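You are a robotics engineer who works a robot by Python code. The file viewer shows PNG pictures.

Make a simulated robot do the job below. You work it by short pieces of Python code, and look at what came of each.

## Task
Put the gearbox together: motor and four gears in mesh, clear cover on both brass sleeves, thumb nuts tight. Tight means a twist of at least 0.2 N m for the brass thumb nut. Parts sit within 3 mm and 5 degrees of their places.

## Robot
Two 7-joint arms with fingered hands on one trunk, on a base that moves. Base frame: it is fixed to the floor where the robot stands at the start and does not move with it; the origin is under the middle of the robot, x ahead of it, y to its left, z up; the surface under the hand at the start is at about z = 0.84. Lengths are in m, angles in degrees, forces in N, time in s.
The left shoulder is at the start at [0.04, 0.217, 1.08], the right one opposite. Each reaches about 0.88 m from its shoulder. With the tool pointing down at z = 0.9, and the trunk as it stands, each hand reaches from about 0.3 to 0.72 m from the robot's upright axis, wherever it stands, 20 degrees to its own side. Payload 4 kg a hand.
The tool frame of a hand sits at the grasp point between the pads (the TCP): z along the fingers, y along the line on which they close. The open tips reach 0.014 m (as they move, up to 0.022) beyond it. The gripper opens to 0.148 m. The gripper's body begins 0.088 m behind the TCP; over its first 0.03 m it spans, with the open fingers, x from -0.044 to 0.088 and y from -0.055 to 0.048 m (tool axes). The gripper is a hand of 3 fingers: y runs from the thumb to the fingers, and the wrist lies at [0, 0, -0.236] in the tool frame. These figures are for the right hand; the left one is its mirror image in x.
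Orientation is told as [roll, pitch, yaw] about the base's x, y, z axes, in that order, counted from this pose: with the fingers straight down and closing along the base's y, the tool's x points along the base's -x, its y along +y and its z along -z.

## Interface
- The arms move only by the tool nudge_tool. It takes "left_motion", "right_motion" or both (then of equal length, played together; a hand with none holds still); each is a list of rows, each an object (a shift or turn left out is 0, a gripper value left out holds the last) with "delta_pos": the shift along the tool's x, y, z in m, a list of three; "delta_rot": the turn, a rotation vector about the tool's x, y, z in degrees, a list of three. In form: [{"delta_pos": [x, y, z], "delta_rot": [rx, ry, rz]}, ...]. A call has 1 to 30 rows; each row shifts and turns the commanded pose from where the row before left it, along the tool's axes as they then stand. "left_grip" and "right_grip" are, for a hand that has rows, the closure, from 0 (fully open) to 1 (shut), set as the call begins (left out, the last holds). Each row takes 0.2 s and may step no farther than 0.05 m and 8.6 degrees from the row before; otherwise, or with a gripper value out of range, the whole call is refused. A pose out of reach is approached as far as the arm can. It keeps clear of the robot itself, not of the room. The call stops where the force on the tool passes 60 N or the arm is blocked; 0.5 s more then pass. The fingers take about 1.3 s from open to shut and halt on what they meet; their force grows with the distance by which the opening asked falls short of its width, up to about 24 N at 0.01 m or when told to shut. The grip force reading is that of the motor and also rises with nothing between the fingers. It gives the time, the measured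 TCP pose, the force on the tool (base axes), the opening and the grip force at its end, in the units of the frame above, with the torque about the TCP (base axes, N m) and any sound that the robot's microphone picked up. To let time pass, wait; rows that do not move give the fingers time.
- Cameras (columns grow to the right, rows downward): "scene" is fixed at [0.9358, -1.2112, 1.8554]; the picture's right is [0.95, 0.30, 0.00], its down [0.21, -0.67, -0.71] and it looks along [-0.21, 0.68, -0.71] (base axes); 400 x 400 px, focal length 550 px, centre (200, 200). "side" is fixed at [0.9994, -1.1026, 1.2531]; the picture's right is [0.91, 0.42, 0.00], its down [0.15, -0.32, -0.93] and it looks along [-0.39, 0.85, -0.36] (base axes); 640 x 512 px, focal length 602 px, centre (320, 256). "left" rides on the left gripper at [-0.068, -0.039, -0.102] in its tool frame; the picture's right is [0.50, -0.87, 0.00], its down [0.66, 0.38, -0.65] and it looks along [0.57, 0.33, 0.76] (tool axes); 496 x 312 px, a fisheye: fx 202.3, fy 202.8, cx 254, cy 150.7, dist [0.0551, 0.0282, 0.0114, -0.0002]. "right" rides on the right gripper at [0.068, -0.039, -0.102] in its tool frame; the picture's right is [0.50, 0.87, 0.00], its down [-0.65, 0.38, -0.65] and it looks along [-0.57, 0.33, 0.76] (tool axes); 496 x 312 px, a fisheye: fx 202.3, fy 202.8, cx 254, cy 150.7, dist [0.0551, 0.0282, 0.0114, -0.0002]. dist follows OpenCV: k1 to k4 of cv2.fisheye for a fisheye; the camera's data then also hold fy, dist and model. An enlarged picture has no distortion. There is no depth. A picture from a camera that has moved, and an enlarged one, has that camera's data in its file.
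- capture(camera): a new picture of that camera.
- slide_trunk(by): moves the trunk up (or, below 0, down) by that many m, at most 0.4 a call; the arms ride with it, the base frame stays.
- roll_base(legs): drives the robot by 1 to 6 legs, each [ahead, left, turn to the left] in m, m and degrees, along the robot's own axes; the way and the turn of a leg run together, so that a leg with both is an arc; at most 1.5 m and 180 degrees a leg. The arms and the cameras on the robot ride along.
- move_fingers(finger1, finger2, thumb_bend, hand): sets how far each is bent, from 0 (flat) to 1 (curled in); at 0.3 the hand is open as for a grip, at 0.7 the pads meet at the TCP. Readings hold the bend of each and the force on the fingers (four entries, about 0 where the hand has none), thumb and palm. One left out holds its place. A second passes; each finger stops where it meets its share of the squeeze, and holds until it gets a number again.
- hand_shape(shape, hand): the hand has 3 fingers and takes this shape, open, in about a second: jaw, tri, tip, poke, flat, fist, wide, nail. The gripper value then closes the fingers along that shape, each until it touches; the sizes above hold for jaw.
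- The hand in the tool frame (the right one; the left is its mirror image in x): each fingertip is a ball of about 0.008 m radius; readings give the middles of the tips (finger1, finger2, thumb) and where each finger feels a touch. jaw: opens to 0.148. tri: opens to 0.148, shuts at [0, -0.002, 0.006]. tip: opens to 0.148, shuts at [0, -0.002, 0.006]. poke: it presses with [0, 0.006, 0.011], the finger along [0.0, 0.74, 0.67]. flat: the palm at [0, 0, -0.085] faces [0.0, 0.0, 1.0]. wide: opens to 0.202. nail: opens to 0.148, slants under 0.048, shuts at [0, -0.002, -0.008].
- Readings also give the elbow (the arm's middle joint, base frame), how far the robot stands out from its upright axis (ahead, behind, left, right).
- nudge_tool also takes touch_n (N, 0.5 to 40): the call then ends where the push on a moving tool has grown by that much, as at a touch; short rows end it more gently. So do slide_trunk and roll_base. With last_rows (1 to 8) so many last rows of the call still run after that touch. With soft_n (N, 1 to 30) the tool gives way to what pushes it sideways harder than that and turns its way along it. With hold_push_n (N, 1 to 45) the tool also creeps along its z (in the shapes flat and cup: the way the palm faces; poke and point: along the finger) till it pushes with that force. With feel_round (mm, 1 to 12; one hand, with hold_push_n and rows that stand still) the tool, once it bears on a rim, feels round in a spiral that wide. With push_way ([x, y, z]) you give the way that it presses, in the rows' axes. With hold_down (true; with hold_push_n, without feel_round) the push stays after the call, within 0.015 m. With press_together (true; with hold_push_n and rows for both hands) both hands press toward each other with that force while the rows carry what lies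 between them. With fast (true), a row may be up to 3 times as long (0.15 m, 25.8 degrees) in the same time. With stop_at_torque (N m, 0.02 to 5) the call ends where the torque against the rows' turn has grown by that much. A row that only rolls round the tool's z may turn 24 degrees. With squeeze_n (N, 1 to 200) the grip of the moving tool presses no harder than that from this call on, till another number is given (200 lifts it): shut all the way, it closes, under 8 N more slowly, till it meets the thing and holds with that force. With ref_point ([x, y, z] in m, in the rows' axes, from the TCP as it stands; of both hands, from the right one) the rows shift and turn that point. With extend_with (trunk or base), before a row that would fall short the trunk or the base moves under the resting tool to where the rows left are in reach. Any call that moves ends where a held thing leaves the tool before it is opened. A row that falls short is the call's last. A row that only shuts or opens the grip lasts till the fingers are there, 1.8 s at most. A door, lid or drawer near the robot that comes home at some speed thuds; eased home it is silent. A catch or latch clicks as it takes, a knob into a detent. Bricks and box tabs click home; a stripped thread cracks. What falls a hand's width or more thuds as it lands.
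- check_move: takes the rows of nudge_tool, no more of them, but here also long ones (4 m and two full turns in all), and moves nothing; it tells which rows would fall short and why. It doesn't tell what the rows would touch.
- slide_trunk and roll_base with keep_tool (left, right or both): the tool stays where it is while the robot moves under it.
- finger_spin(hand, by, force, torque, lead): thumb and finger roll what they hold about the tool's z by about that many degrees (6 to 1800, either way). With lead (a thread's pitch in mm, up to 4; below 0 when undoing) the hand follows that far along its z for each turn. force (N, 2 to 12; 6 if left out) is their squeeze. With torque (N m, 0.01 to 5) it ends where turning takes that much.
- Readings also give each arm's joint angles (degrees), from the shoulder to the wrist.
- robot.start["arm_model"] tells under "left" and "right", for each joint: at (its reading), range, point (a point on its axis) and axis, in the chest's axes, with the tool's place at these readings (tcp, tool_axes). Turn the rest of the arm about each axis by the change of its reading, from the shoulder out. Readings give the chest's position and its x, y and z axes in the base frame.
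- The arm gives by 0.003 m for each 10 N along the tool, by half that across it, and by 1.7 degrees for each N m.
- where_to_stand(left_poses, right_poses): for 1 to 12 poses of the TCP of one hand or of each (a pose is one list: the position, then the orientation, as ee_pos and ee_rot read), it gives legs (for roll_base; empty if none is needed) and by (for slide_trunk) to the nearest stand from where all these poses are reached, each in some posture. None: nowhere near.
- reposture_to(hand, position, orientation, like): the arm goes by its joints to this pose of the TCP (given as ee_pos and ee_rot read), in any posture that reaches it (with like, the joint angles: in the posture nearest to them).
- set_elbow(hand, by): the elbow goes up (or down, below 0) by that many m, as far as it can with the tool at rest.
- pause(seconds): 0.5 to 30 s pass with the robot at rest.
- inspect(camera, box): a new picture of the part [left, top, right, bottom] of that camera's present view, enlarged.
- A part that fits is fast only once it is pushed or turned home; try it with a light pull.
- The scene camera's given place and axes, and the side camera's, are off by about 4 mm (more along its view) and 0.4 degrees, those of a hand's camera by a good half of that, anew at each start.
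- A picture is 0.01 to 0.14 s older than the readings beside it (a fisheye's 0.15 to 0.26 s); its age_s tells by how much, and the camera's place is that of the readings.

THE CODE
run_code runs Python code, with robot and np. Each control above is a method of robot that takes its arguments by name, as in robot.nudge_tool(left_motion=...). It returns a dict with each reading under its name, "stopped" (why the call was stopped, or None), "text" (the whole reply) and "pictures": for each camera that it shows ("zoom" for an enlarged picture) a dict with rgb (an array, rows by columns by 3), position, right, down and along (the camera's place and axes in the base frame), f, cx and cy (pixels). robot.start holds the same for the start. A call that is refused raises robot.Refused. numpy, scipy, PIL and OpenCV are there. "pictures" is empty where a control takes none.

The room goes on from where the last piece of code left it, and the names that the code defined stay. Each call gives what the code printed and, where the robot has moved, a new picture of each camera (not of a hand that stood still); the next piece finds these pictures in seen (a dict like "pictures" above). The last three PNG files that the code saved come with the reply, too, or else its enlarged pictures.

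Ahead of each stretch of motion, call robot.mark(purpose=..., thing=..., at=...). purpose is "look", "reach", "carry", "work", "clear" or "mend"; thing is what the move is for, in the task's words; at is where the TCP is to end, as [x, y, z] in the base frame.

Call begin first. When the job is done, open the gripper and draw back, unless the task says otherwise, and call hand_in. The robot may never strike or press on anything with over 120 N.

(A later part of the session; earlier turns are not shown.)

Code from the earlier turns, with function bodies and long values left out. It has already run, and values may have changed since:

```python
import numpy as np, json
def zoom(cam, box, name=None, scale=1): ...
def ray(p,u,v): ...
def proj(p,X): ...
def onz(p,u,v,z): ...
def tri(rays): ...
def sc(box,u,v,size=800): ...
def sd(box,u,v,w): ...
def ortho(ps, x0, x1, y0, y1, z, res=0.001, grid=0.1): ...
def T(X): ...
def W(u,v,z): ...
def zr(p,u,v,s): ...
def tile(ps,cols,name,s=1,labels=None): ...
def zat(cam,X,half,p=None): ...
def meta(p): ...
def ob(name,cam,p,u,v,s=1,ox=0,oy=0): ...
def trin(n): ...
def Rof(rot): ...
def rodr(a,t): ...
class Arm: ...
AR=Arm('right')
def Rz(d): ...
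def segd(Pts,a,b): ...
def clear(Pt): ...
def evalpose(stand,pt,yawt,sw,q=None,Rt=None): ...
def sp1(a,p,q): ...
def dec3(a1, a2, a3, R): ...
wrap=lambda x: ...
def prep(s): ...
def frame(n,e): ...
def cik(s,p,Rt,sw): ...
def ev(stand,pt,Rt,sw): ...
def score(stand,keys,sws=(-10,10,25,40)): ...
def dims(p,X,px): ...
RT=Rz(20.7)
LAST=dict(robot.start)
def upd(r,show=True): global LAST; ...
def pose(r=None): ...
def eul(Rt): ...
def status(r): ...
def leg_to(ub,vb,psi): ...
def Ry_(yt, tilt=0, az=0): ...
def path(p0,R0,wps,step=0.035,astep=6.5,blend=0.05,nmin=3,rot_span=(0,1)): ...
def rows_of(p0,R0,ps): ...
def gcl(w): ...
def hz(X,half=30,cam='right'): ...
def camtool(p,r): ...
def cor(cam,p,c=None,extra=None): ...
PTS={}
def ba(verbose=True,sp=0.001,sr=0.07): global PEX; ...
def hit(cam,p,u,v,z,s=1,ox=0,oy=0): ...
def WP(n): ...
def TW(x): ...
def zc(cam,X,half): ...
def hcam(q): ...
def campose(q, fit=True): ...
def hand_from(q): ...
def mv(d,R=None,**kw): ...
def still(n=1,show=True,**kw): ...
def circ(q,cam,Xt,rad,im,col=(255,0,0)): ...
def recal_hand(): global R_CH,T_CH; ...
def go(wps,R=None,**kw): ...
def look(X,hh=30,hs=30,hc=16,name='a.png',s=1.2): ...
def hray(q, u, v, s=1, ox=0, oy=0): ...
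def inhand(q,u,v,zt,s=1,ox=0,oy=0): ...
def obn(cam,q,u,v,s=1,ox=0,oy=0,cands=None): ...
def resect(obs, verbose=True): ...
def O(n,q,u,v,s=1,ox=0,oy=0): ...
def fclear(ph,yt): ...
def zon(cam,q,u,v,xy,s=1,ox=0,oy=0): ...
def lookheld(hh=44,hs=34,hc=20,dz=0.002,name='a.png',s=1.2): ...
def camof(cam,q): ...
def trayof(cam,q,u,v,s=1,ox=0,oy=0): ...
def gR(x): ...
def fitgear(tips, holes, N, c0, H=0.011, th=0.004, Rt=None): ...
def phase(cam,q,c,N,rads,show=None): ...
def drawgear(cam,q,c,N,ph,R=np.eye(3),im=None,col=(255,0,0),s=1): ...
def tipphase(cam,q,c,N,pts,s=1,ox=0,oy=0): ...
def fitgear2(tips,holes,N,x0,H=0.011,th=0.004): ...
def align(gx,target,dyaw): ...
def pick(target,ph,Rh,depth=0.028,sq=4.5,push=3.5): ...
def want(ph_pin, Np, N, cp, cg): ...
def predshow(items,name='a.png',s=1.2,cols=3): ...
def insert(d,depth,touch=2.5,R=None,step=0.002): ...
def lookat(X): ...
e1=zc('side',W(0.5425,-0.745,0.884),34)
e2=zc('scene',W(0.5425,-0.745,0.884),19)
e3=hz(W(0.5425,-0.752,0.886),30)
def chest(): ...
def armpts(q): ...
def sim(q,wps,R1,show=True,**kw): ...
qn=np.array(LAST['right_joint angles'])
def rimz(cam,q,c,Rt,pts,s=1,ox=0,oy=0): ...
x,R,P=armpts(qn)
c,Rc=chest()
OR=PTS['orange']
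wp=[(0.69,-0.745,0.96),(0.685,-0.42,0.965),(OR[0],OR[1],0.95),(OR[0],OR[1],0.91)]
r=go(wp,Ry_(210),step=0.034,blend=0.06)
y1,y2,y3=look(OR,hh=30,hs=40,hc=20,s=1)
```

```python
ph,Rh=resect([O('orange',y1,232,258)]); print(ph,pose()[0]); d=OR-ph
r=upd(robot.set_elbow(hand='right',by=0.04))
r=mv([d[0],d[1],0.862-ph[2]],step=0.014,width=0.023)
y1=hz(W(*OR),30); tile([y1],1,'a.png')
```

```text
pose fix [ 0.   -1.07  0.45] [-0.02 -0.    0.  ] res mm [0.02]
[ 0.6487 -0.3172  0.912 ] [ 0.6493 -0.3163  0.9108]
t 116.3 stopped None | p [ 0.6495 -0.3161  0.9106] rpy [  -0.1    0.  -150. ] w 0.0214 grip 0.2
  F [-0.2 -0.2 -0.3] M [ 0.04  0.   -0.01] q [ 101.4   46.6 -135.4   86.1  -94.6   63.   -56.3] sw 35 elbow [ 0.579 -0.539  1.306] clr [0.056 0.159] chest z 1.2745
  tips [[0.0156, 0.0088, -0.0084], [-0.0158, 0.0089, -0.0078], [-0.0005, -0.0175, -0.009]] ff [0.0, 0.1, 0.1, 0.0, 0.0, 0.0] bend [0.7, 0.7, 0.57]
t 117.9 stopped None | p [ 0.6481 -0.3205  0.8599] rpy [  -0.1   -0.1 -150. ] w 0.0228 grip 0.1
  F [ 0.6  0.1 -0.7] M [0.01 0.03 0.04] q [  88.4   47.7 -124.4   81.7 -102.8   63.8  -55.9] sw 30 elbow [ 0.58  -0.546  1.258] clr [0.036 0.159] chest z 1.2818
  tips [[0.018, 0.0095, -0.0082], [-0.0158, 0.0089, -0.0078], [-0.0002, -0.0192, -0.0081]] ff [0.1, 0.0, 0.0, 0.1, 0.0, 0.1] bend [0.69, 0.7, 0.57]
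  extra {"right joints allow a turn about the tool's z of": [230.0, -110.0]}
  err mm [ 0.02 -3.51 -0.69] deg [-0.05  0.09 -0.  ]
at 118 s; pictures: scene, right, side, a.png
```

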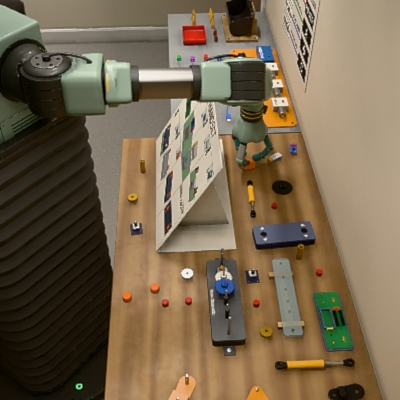

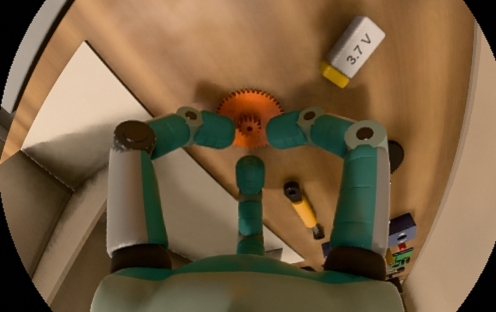

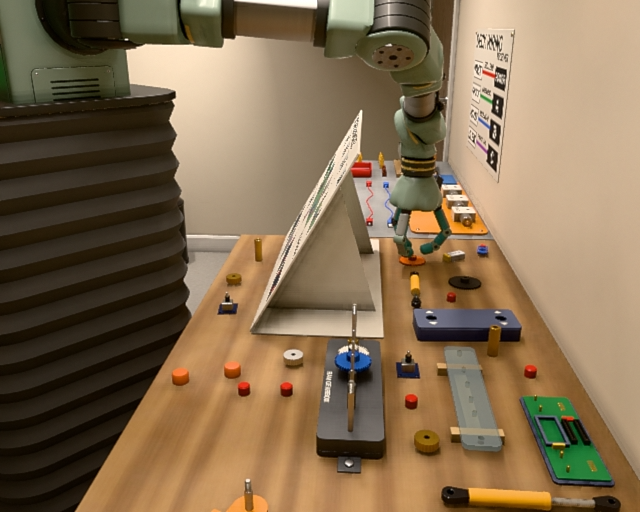

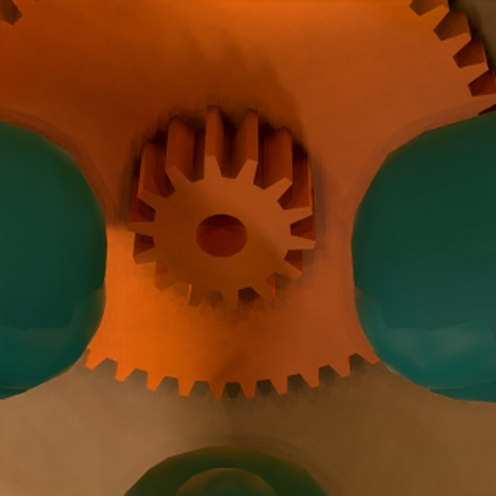

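```python
ph,Rh=resect([O('orange',y1,222,235)]); print(ph,pose()[0])
def pick(target,ph,Rh,depth=0.022):
    ball=ph+Rh@np.array([0,0,-0.009]); d=np.array(target)-ball; print('to part',np.round(d*1000,1)); d[2]=0; p0=pose()[0]
    return go([p0+d+[0,0,-0.005],p0+d+[0,0,-depth]],step=0.003,blend=0.003,touch_n=3)
r=pick(OR,ph,Rh)
if r['stopped'] and pose()[0][2]<0.848:
    r=still(2,hold_push_n=4,show=False)
    r=still(6,hold_push_n=3.5,right_grip=1.0,squeeze_n=5)
y1,y2,y3=look(OR,hh=30,hs=36,hc=20,s=1)
```

```text
pose fix [-0.54 -1.41  1.04] [-0.02  0.    0.  ] res mm [0.03]
[ 0.6464 -0.3209  0.8607] [ 0.6481 -0.3205  0.8599]
to part [  0.7   2.9 -18.3]
t 120.3 stopped stopped in row 10 (right hand): the force on the tool changed by as much as was asked; the commanded pose now lies on the row's line, as far along as the tool got | p [ 0.6474 -0.3153  0.8431] rpy [  -0.1    0.  -150. ] w 0.023 grip 0.2
  F [0.1 0.4 1.8] M [ 0.03 -0.02  0.02] q [  85.9   46.3 -123.7   79.3 -102.5   62.3  -55.8] sw 30 elbow [ 0.58  -0.535  1.247] clr [0.029 0.16 ] chest z 1.2817
  tips [[0.0162, 0.0101, -0.0081], [-0.0173, 0.0101, -0.0077], [-0.0002, -0.0192, -0.0081]] ff [0.7, 0.4, 0.0, 0.0, 0.8, 0.0] bend [0.7, 0.69, 0.57]
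  extra {'right_touch': [[0.0166, 0.0089, -0.0002], [-0.0176, 0.0091, -0.0004], [-0.0002, -0.0187, 0.0002]], "right joints allow a turn about the tool's z of": [230.0, -110.0], 'stopped in row 10 (right hand)': "the force on the tool changed by as much as was asked; the commanded pose now lies on the row's line, as far along as the tool got"}
  err mm [-1.36  2.29  5.2 ] deg [ 0.05 -0.09  0.  ]
t 122.6 stopped None | p [ 0.6481 -0.3157  0.8431] rpy [  -0.1    0.  -150. ] w 0.0107 grip 4.8
  F [-0.  -0.1  2.3] M [-0.02  0.02 -0.01] q [  85.7   46.1 -123.6   78.8 -102.3   62.2  -56.1] sw 30 elbow [ 0.577 -0.535  1.244] clr [0.028 0.161] chest z 1.2813
  tips [[0.0094, 0.0052, -0.0084], [-0.0123, 0.0068, -0.0093], [-0.0006, -0.0105, -0.0087]] ff [5.3, 6.2, 0.0, 0.0, 2.4, 0.1] bend [0.73, 0.72, 0.62]
  extra {'left_mean force': [0.05, -0.04, -0.03], 'right_mean force': [0.07, -0.19, 2.69], 'right_touch': [[0.0063, 0.0038, -0.0072], [-0.0094, 0.0066, -0.0053], [-0.0011, -0.0048, -0.0084]], "right joints allow a turn about the tool's z of": [230.0, -110.0]}
at 123 s; pictures: scene, right, side, a.png
```

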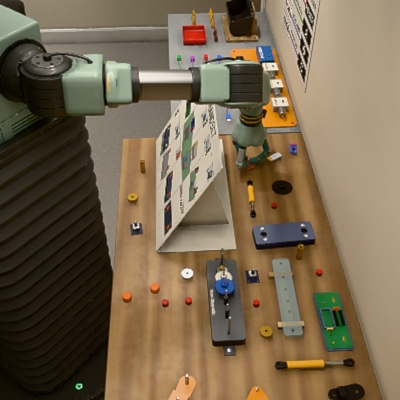

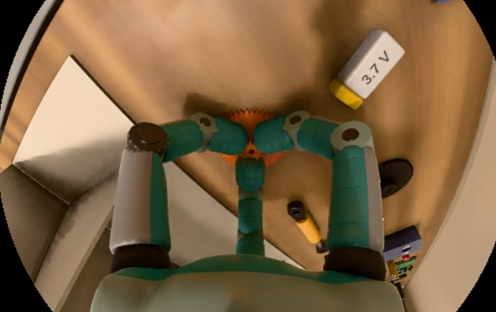

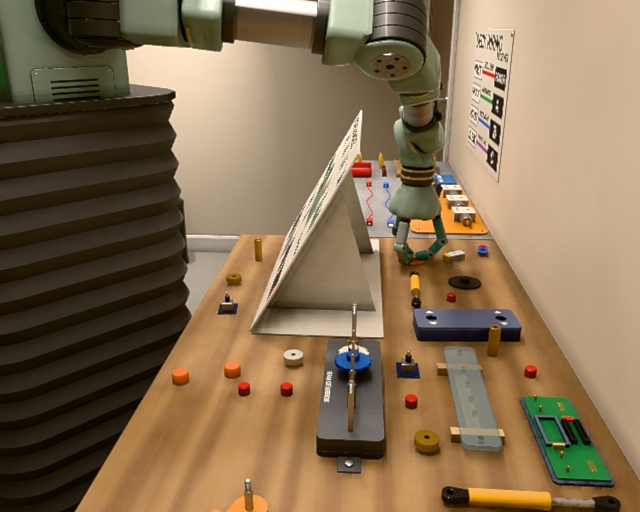

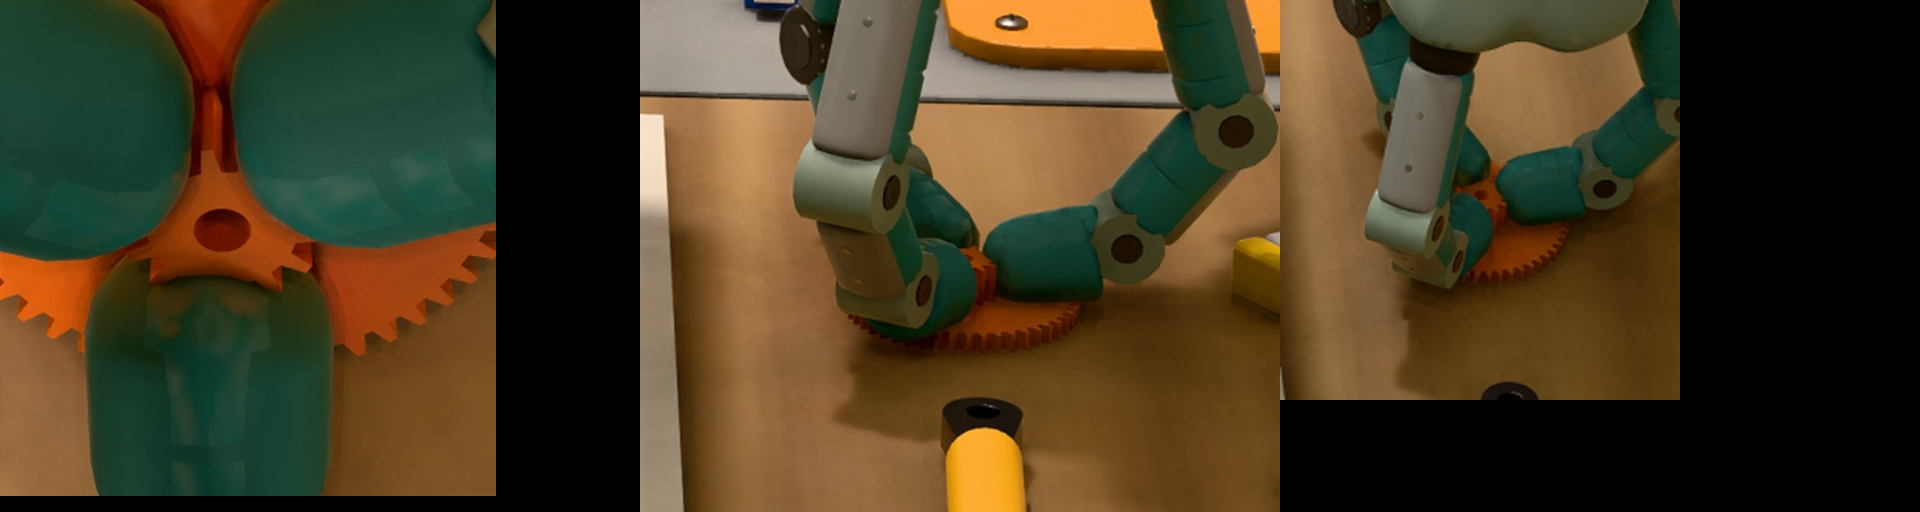

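```python
robot.mark(purpose='carry',thing='orange gear',at=W(0.5421,-0.7913,0.89).tolist())
r=mv([0,0,0.014],step=0.005)
assert sum(r['right_finger forces'])>5
p0=pose()[0]
wp=[(p0[0]+0.01,p0[1],0.95),(0.69,-0.45,0.955),(0.685,-0.78,0.95),(0.5425,-0.7915,0.945),(0.5425,-0.7915,0.921)]
sim(np.array(r['right_joint angles']),wp,Ry_(210))
r=go(wp,Ry_(210),step=0.03,blend=0.05)
y1=hz(W(*(pose()[0]+[0,0,-0.002])),44); y4=hz(W(0.543,-0.75,0.895),40); y5=zc('side',W(0.5425,-0.79,0.916),32); y3=zc('scene',W(0.5425,-0.79,0.918),20)
tile([y1,y4],2,'a.png',1.8); tile([y5,y3],2,'b.png',1.5)
```

```text
t 123.9 stopped None | p [ 0.6477 -0.3166  0.8549] rpy [  -0.1   -0.1 -150. ] w 0.0106 grip 4.6
  F [-0.1  0.4  0.6] M [-0.   -0.03  0.  ] q [  87.4   46.9 -123.8   80.6 -102.7   63.6  -56. ] sw 30 elbow [ 0.58  -0.54   1.251] clr [0.033 0.159] chest z 1.2804
  tips [[0.0094, 0.0052, -0.0084], [-0.0123, 0.0068, -0.0093], [-0.0006, -0.0105, -0.0087]] ff [4.0, 4.0, 0.0, 0.1, 2.1, 0.1] bend [0.73, 0.72, 0.62]
  extra {'right_touch': [[0.005, 0.0037, -0.0077], [-0.008, 0.0045, -0.0082], [-0.0008, -0.005, -0.0087]], "right joints allow a turn about the tool's z of": [230.0, -110.0]}
  err mm [-0.35 -0.94 -2.2 ] deg [-0.05  0.09 -0.  ]
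end q [ 107.  131. -117.  113. -135.   98. -116.] sw 2 err 0.0000 clear end 0.123 worst 0.035
t 129.4 stopped None | p [ 0.5396 -0.7884  0.9206] rpy [  -0.1    0.  -150. ] w 0.01 grip 4.8
  F [ 0.3 -0.3 -0.2] M [-0.04  0.   -0.04] q [  99.2  129.6 -114.1  115.  -130.1   92.  -110.9] sw 7 elbow [ 0.301 -0.926  1.226] clr [0.124 0.387] chest z 1.2707
  tips [[0.0105, 0.0057, -0.0084], [-0.0127, 0.0078, -0.0087], [0.0007, -0.0097, -0.0093]] ff [4.1, 4.2, 0.0, 0.0, 1.8, 0.1] bend [0.73, 0.72, 0.62]
  extra {'right_touch': [[0.0052, 0.0054, -0.0074], [-0.008, 0.0059, -0.0082], [-0.0008, -0.004, -0.0087]], "right joints allow a turn about the tool's z of": [310.0, -70.0]}
  err mm [-2.86  3.05 -0.4 ] deg [ 0.09  0.05 -0.  ]
at 129 s; pictures: scene, right, side, a.png, b.png
```

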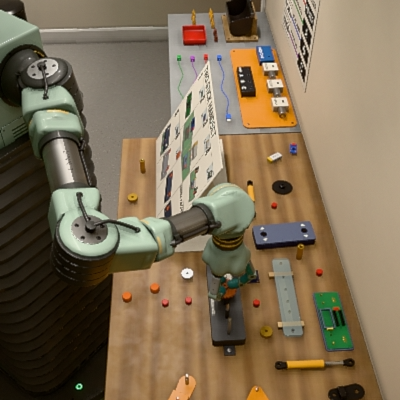

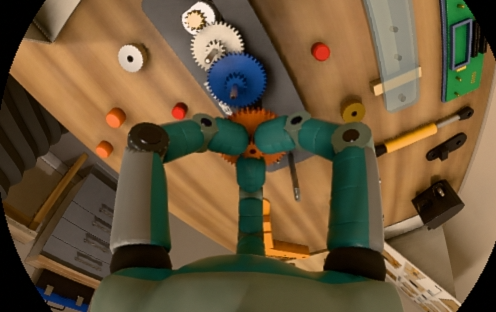

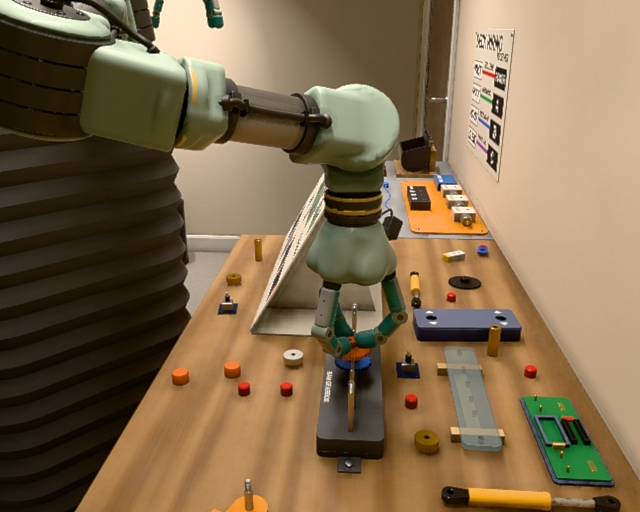

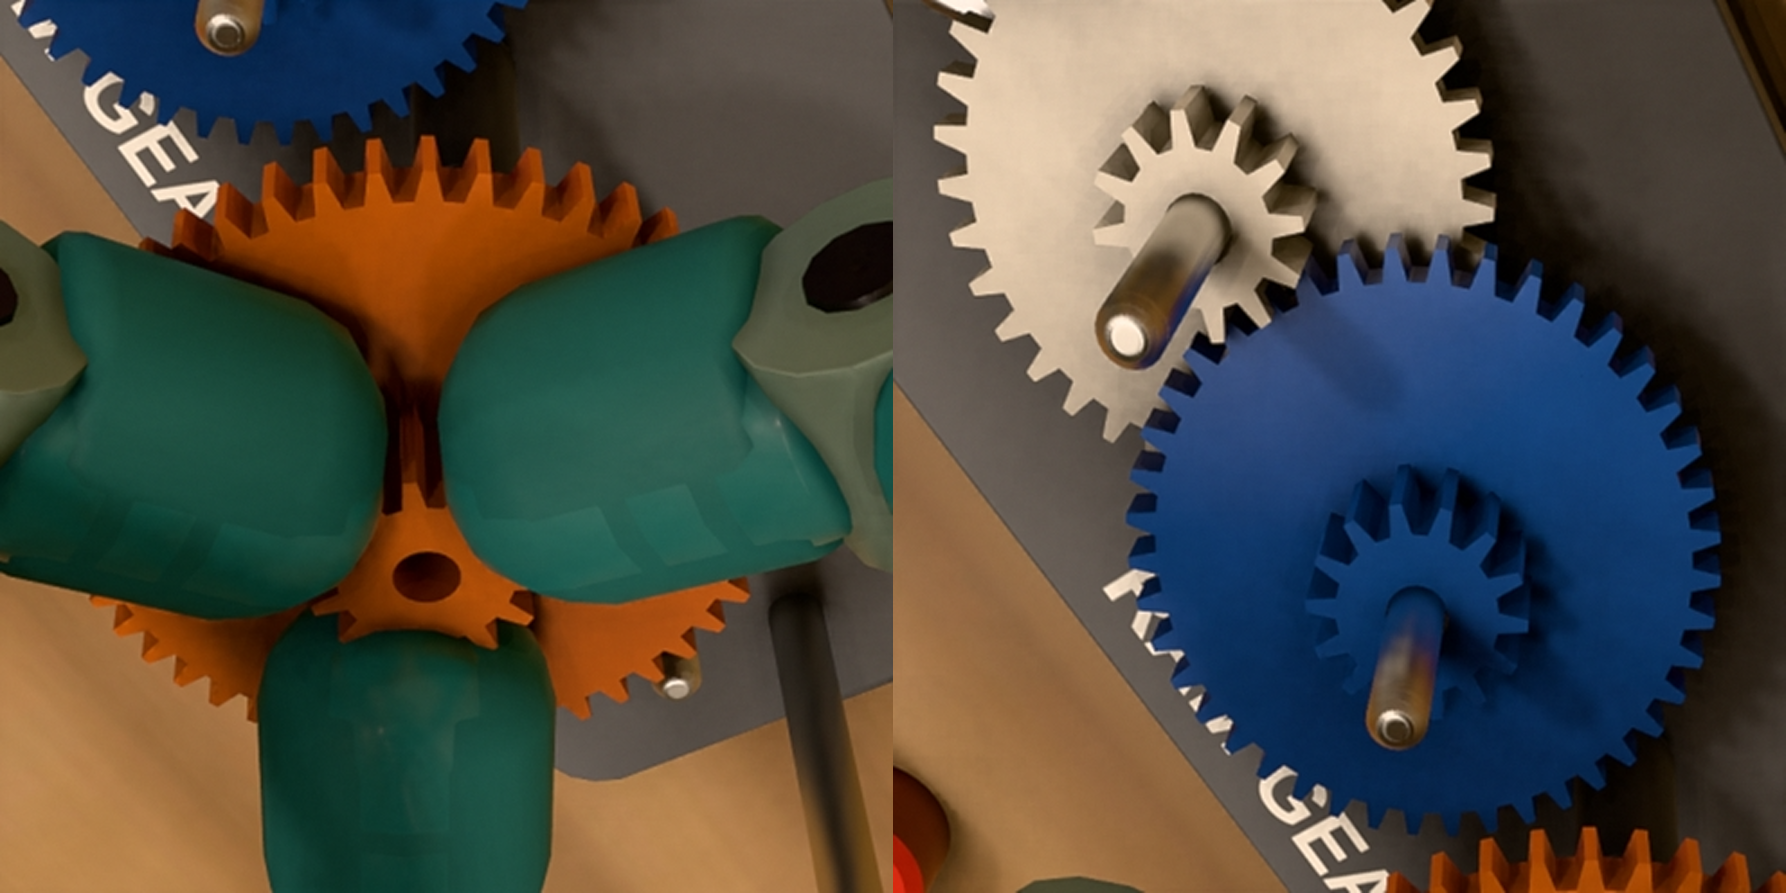

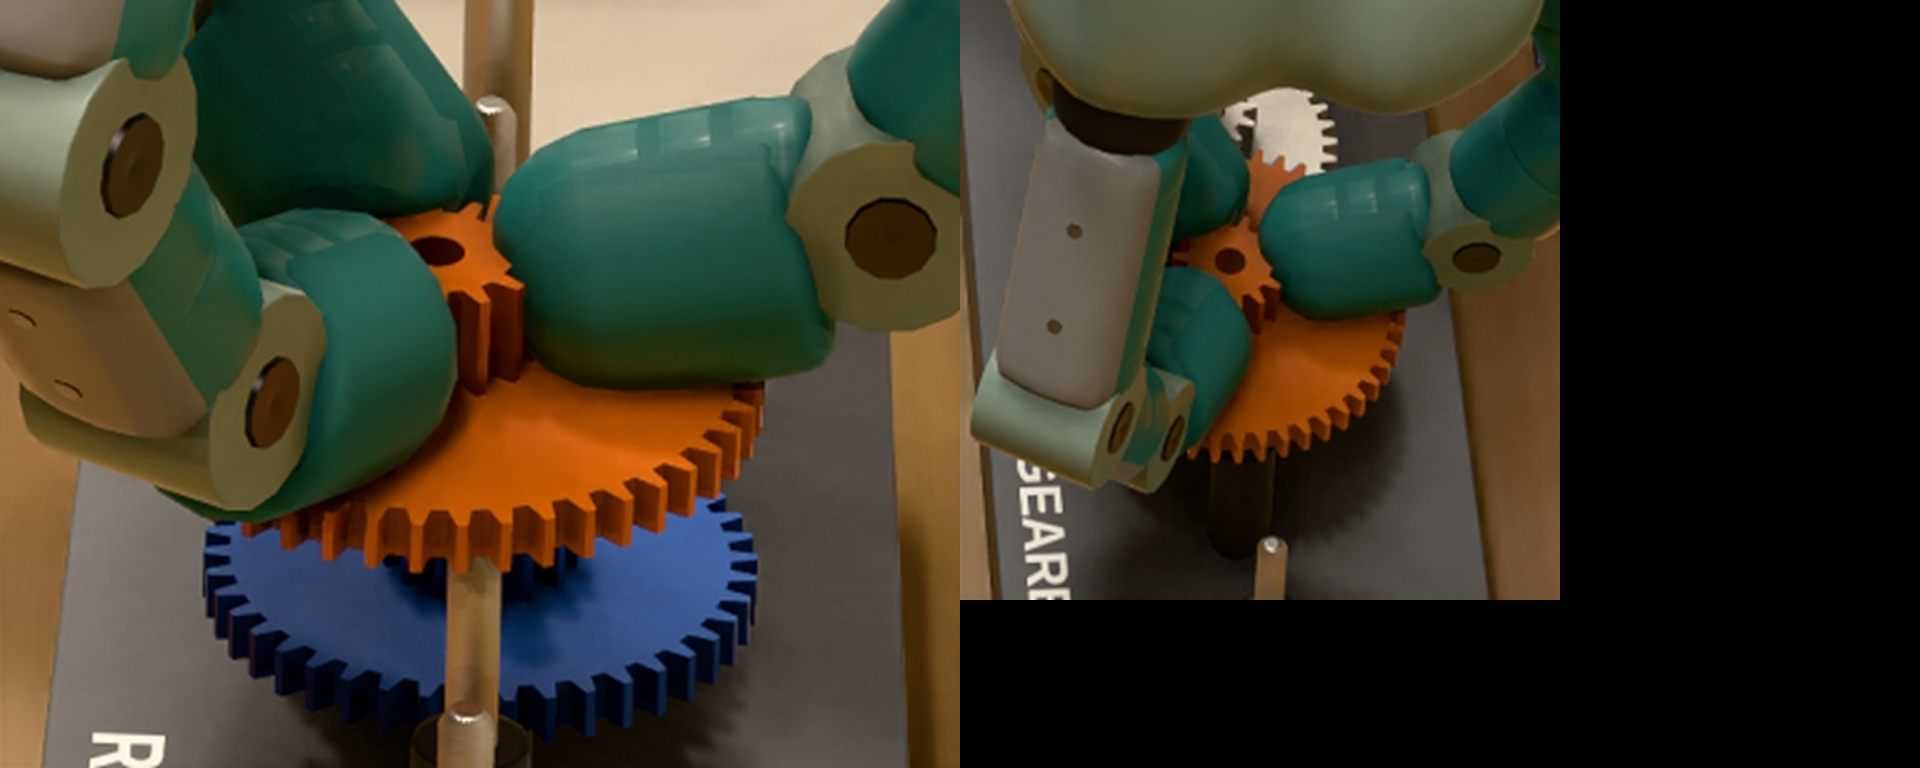

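```python
ob('s1','right',y4,1127,337,1.8,893,0); ob('s2','right',y4,1394,726,1.8,893,0); ob('s4','right',y1,675,688,1.8)
ob('oh','right',y1,426,576,1.8); ob('oh','side',y5,438,251,1.5); ob('oh','scene',y3,1230,261,1.5,960,0)
ba(False); recal_hand()
for n in ('s1','s2','s3','s4','oh'): print(n,PTS[n])
HP,HR=hand_from(y1); print(HP,pose()[0])
tips=[(trayof('right',y1,u,v,1.8),0) for u,v in [(145,241),(181,211),(224,184),(270,163),(321,148),(374,139),(427,136),(481,139),(533,149),(582,164),(628,184),(668,210)]]
tips+=[(trayof('right',y1,u,v,1.8),1) for u,v in [(267,200),(319,183),(374,174),(429,171),(484,175),(537,185),(587,201),(635,223),(95,601),(119,633),(147,660),(178,685),(215,704),(253,719),(583,718),(622,700),(694,657),(723,628),(748,597)]]
tips+=[(trayof('side',y5,u,v,1.5),0) for u,v in [(287,549),(328,559),(372,567),(417,571),(462,571),(507,569),(549,564),(590,557),(628,545),(662,530),(693,514),(718,496),(738,477)]]
tips+=[(trayof('side',y5,u,v,1.5),1) for u,v in [(418,523),(463,524),(507,522),(550,517),(591,508),(629,497),(663,483),(694,466)]]
holes=[trayof('right',y1,426,576,1.8),trayof('side',y5,438,251,1.5),trayof('scene',y3,1230,261,1.5,960,0)]
gx=fitgear(tips,holes,48,pose()[0]+[0,0,-0.003],H=0.012,Rt=0.02475); gx=fitgear2(tips,holes,48,gx,H=0.012)
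bt=[(1351,524),(1398,504),(1444,509),(1487,534),(1516,575),(1526,624),(1512,668),(1483,704),(1437,718),(1349,693),(1319,654),(1308,608),(1317,561)]
bc=np.r_[PTS['s2'][:2],0.8925]
bph=tipphase('right',y4,bc,14,bt,1.8,893,0); print(bph)
w_=want(bph,14,48,PTS['s2'],PTS['s3']); dy=(w_-np.degrees(gx[5])+180/48)%(360/48)-180/48; print('turn',dy,'to shaft',(PTS['s3']-gx[:3])*1000)
print(fclear(HP+PTS['s3']-gx[:3],210+dy))
```

```text
hand centre [-0.0006  0.0003]
s1 [ 0.5424 -0.7332  0.9102]
s2 [ 0.5422 -0.7601  0.9099]
s3 [ 0.5422 -0.7912  0.9099]
s4 [ 0.5419 -0.8249  0.9099]
oh [ 0.5389 -0.7909  0.9282]
[ 0.5387 -0.788   0.9205] [ 0.5396 -0.7884  0.9206]
gear bottom [ 0.5386 -0.7906  0.9163] axis [ 1.1 -1.7] phase -1.03 res [0.08 0.05 0.05 0.07 0.06 0.05 0.05 0.05 0.02 0.05 0.07 0.08 0.08 0.06
 0.03 0.02 0.03 0.06 0.12 0.17 0.13 0.11 0.08 0.16 0.09 0.1  0.24 0.16
 0.16 0.11 0.15 0.1  0.11 0.1  0.07 0.02 0.05 0.01 0.09 0.04 0.07 0.13
 0.12 0.12 0.09 0.08 0.11 0.11 0.09 0.07 0.09 0.12 0.09 0.14 0.08]
gear bottom [ 0.5386 -0.7906  0.9163] axis [ 1.1 -1.8] phase -1.04 Rt,H,th [0.0248 0.012  0.0041] res [0.1  0.06 0.05 0.05 0.05 0.04 0.03 0.04 0.01 0.04 0.05 0.08 0.06 0.08
 0.05 0.04 0.01 0.05 0.11 0.14 0.16 0.12 0.08 0.15 0.1  0.12 0.23 0.16
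 0.15 0.11 0.15 0.07 0.09 0.08 0.04 0.05 0.06 0.03 0.06 0.03 0.09 0.13
 0.12 0.11 0.1  0.09 0.12 0.12 0.09 0.08 0.09 0.08 0.07 0.14 0.08 0.13]
phases [-11.2 -12.3  -9.6  -8.3  -8.   -8.8  -8.6  -8.5  -8.9  -7.3  -8.   -8.4
  -9.2]
-8.981409520058767
turn 3.464701139282994 to shaft [ 3.5626 -0.6324 -6.3833]
[('studF', np.float64(58.3)), ('s1', np.float64(28.7)), ('s2', np.float64(13.7)), ('s3', np.float64(7.7)), ('s4', np.float64(14.0)), ('studN', np.float64(31.8))]
at 129 s; pictures: none, as the robot has not moved
```

```python
g_in=HR.T@(gx[:3]-HP); h_in=HR.T@(PTS['oh']-HP)
g_=gx.copy(); g_[3:5]*=0.8
tp,tR=align(g_,PTS['s3']+[-0.0005,0,0.0025],dy)
r=go([tp],tR,step=0.002,still=1)
y1=hz(W(*(pose()[0]+[0,0,-0.002])),48); y4=hz(W(0.543,-0.746,0.91),30); y5=zc('side',W(0.5425,-0.79,0.914),28)
tile([y1,y4,y5],3,'a.png',1)
```

```text
t 130.8 stopped None | p [ 0.5441 -0.7912  0.9185] rpy [   1.6   -0.1 -146.7] w 0.0103 grip 4.9
  F [-0.6  1.2  0.7] M [-0.05  0.02  0.01] q [  98.2  128.7 -114.7  115.  -131.2   90.6 -112.2] sw 9 elbow [ 0.309 -0.923  1.232] clr [0.12  0.384] chest z 1.2707
  tips [[0.0101, 0.0047, -0.0089], [-0.0127, 0.0078, -0.0087], [0.0007, -0.0097, -0.0093]] ff [4.3, 4.3, 0.1, 0.0, 2.3, 0.0] bend [0.73, 0.72, 0.62]
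  extra {'right_touch': [[0.0044, 0.0052, -0.0079], [-0.0088, 0.0057, -0.01], [-0.0004, -0.0051, -0.0074]], "right joints allow a turn about the tool's z of": [310.0, -70.0]}
  err mm [ 1.58 -2.21  1.85] deg [-0.08  0.1  -0.17]
at 131 s; pictures: scene, right, side, a.png
```

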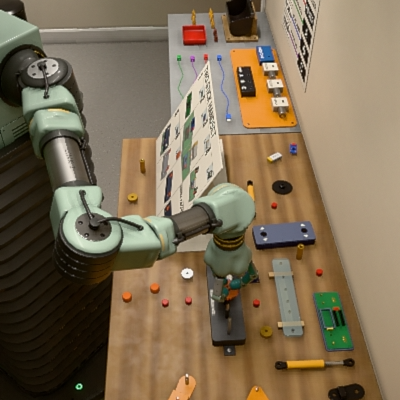

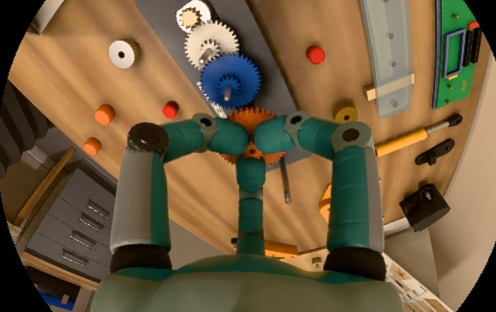

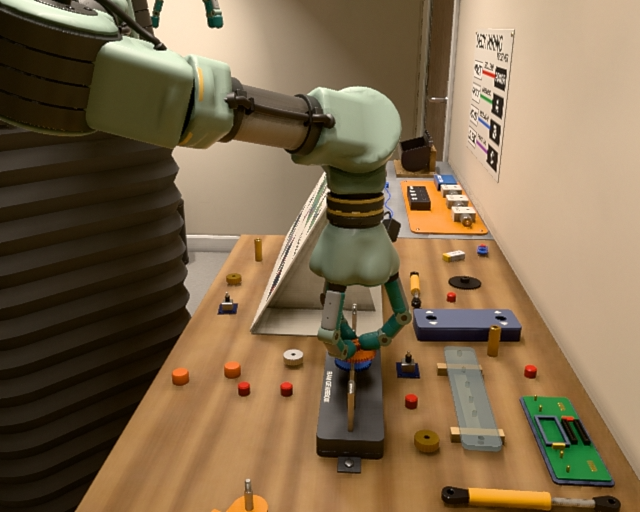

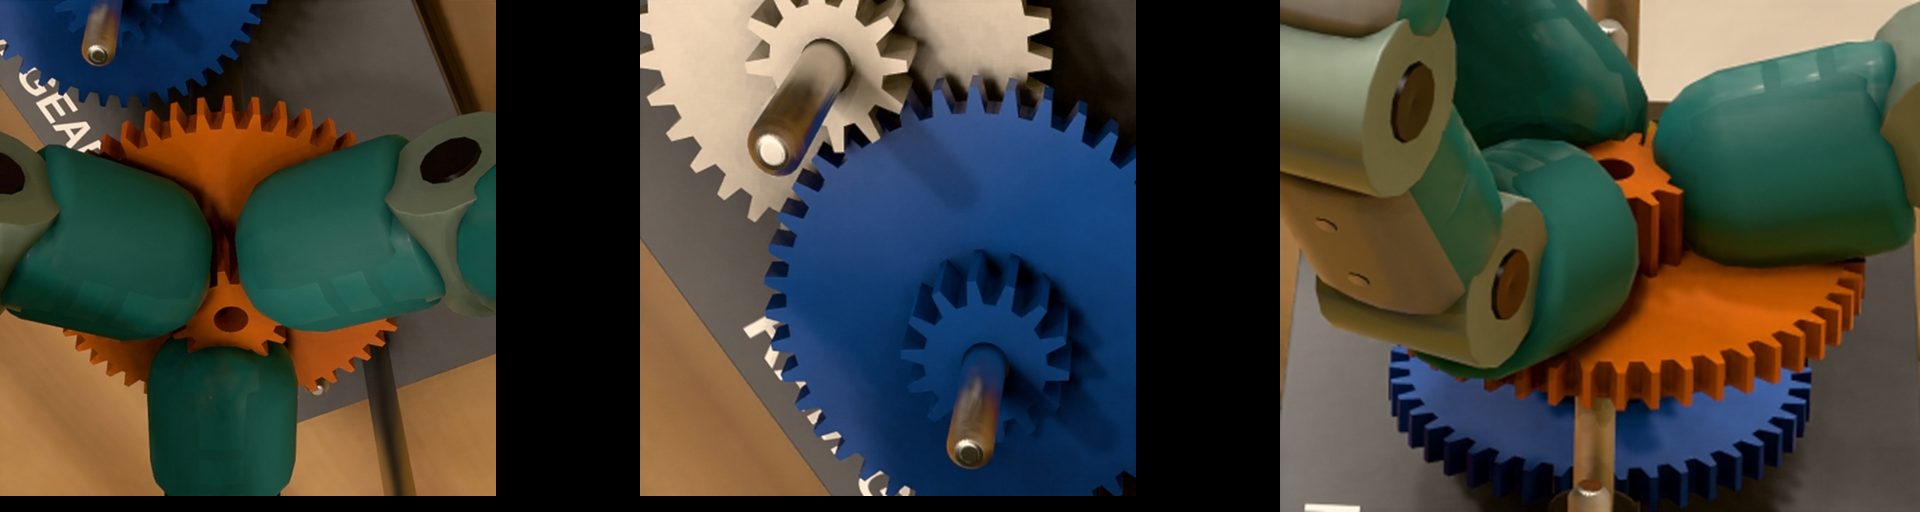

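```python
HP,HR=resect([O('s2',y1,97,55),O('s4',y1,319,387),O('s1',y4,770,151,1,640,0),O('s2',y4,968,453,1,640,0)])
gb=HP+HR@g_in; print('gear bottom',gb,'to shaft',(PTS['s3']-gb)*1000)
X,e=tri([trayof('right',y1,231,319),trayof('side',y5,1615,168,1,1280,0)]); pr=HP+HR@h_in; print('bore top seen',X,e,'predicted',pr)
if np.linalg.norm((X-pr)[:2])<0.0006:
    gb=gb+(X-pr)*0.5
    r=insert((PTS['s3']-gb)*np.array([1.1,1,1]),gb[2]-0.8868+0.0005)
    _=lookat(np.r_[PTS['s3'][:2],pose()[0][2]])
```

```text
pose fix [ 1.16  0.63 -0.36] [-0.07 -0.04 -0.21] res mm [0.18 0.51 0.2  0.17]
gear bottom [ 0.5432 -0.7927  0.9136] to shaft [-1.0376  1.4567 -3.7491]
bore top seen [ 0.5434 -0.7923  0.9259] [np.float64(0.00015148735693501858), np.float64(0.00015148735693482434)] predicted [ 0.5433 -0.7926  0.9256]
t 134.7 stopped None | p [ 0.5428 -0.7893  0.8925] rpy [   1.7   -0.2 -146.6] w 0.0101 grip 3.2
  F [-0.1 -1.6  0.9] M [ 0.01  0.01 -0.04] q [ 102.1  128.3 -121.3  113.3 -133.4   87.6 -110.6] sw 10 elbow [ 0.31  -0.923  1.219] clr [0.112 0.381] chest z 1.2724
  tips [[0.0095, 0.0054, -0.0088], [-0.0139, 0.0067, -0.0084], [-0.0003, -0.0111, -0.0089]] ff [3.3, 4.7, 0.0, 0.1, 1.1, 0.0] bend [0.73, 0.71, 0.62]
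  extra {'right_touch': [[0.0048, 0.0051, -0.0075], [-0.0088, 0.006, -0.0067], [-0.0012, -0.0065, -0.0062]], "right joints allow a turn about the tool's z of": [310.0, -80.0]}
  went [ -1.2   1.9 -26. ]
at 135 s; pictures: scene, right, side, a.png
```

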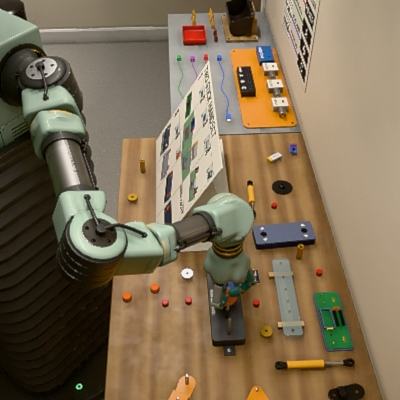

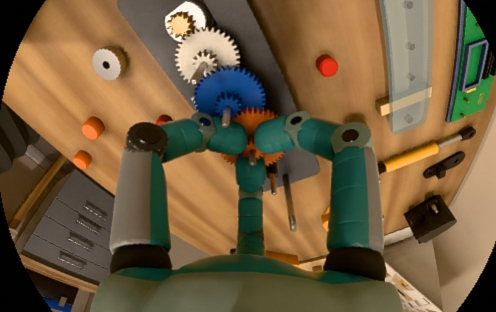

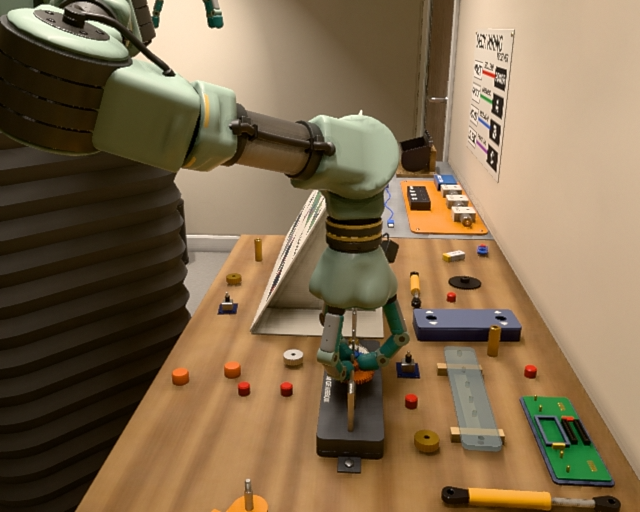

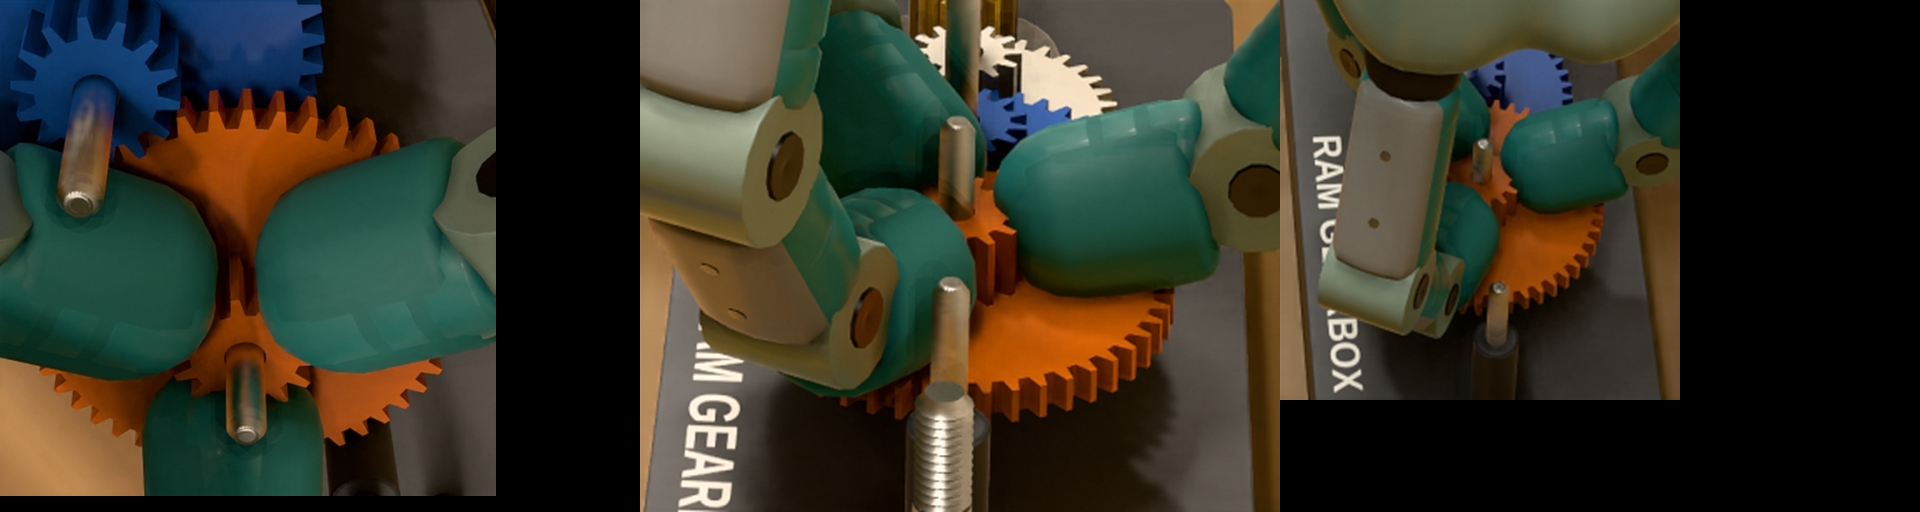

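```python
robot.mark(purpose='clear',thing='orange gear',at=W(0.542,-0.79,0.945).tolist())
r=still(1,right_grip=gcl(0.023),show=False)
r=mv([0,0,0.045],step=0.014,show=False)
robot.mark(purpose='reach',thing='black gear',at=W(0.7299,-0.416,0.843).tolist())
BK=PTS['black']; p0=pose()[0]
wp=[(0.69,-0.76,0.96),(BK[0],BK[1],0.965),(BK[0],BK[1],0.925)]
q2=sim(np.array(r['right_joint angles']),wp,Ry_(210))
r=go(wp,Ry_(210),step=0.034,blend=0.06)
sim(np.array(r['right_joint angles']),[(BK[0],BK[1],0.843)],Ry_(210))
y1=hz(W(*BK),30); e1=zc('side',W(0.5425,-0.78,0.89),38); e2=zc('scene',W(0.5425,-0.765,0.888),24); tile([y1,e1,e2],3,'a.png',1)
```

```text
end q [  91.   61. -114.   75. -106.   80.  -82.] sw 20 err 0.0000 clear end 0.072 worst 0.072
t 142.2 stopped None | p [ 0.7257 -0.4152  0.9287] rpy [  -0.1    0.2 -149.7] w 0.0226 grip 0.1
  F [ 0.4 -0.5  0.4] M [-0.01  0.01  0.  ] q [  90.7   62.8 -112.6   78.3 -108.2   80.6  -80.2] sw 19 elbow [ 0.578 -0.638  1.265] clr [0.074 0.139] chest z 1.2751
  tips [[0.0175, 0.0098, -0.0077], [-0.0171, 0.0089, -0.0079], [-0.0009, -0.019, -0.0081]] ff [0.0, 0.0, 0.1, 0.0, 0.0, 0.0] bend [0.69, 0.69, 0.57]
  extra {"right joints allow a turn about the tool's z of": [260.0, -90.0]}
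  err mm [-4.15  1.67  3.7 ] deg [ 0.19 -0.12  0.3 ]
end q [  78.   57. -111.   67. -103.   69.  -81.] sw 25 err 0.0000 clear end 0.027 worst 0.027
at 142 s; pictures: scene, right, side, a.png
```

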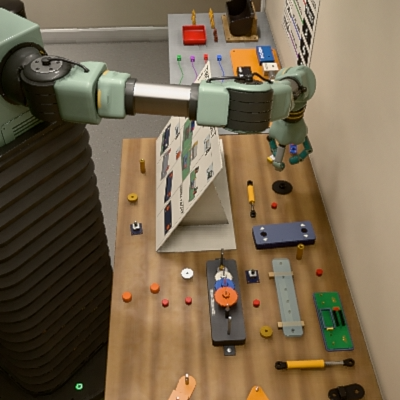

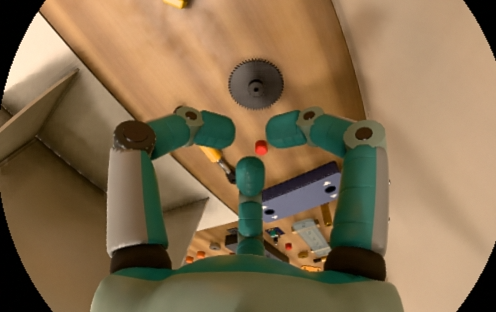

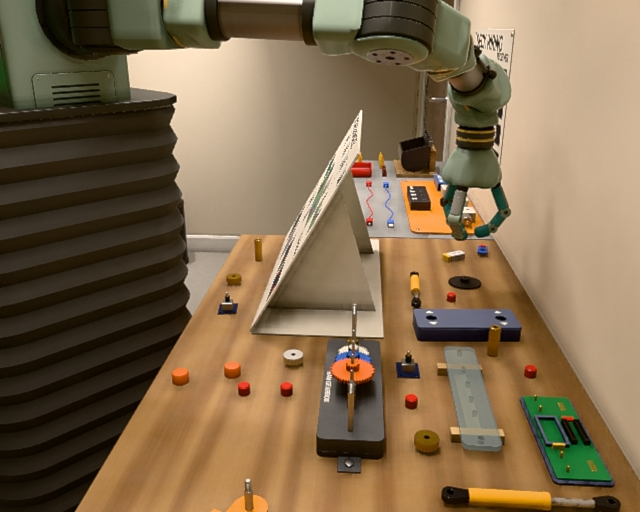

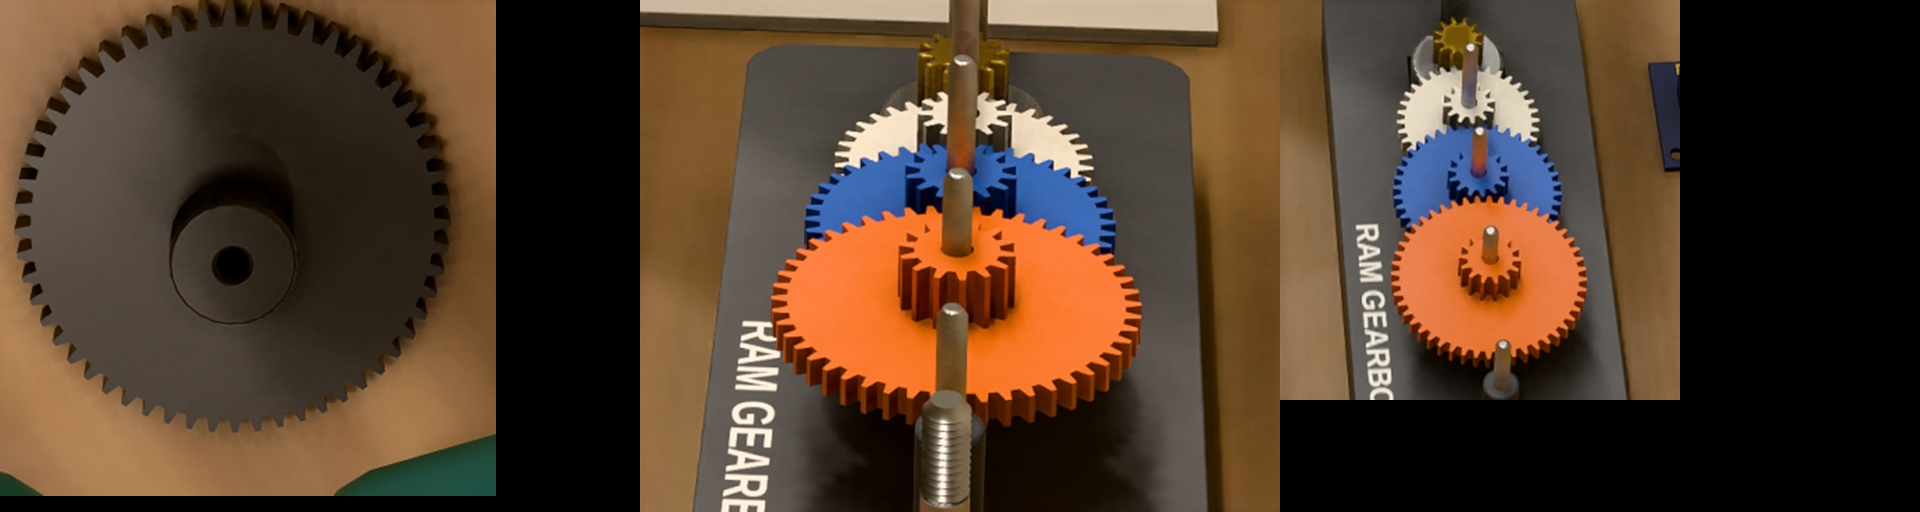

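```python
print('orange bottom z',rimz('side',e1,PTS['s3'],0.02475,[(838,406),(860,414),(884,421),(1007,425),(1031,421),(1054,414),(1075,405)],1,640,0))
ph,Rh=resect([O('black',y1,232,264)]); print(ph,pose()[0]); d=BK-ph
r=mv([d[0],d[1],0.862-ph[2]],step=0.014)
y1=hz(W(*BK),30); tile([y1],1,'a.png')
```

```text
orange bottom z [np.float64(0.8858), np.float64(0.886), np.float64(0.886), np.float64(0.8865), np.float64(0.8865), np.float64(0.8866), np.float64(0.8868)]
pose fix [ 0.32 -0.42  0.09] [-0.   -0.01  0.  ] res mm [0.01]
[ 0.7256 -0.4165  0.9283] [ 0.7257 -0.4152  0.9287]
t 144.2 stopped None | p [ 0.7329 -0.4144  0.8607] rpy [  -0.1    0.2 -149.7] w 0.0226 grip 0.1
  F [-0.3 -0.4 -0.4] M [-0.    0.02 -0.02] q [  80.6   58.7 -110.6   70.2 -104.7   71.8  -80.7] sw 23 elbow [ 0.575 -0.615  1.229] clr [0.038 0.137] chest z 1.2751
  tips [[0.0175, 0.0098, -0.0077], [-0.0171, 0.0089, -0.0079], [-0.0009, -0.019, -0.0081]] ff [0.0, 0.0, 0.0, 0.1, 0.0, 0.0] bend [0.69, 0.69, 0.57]
  extra {"right joints allow a turn about the tool's z of": [260.0, -90.0]}
  err mm [ 3.    1.14 -1.69] deg [0. 0. 0.]
at 144 s; pictures: scene, right, side, a.png
```

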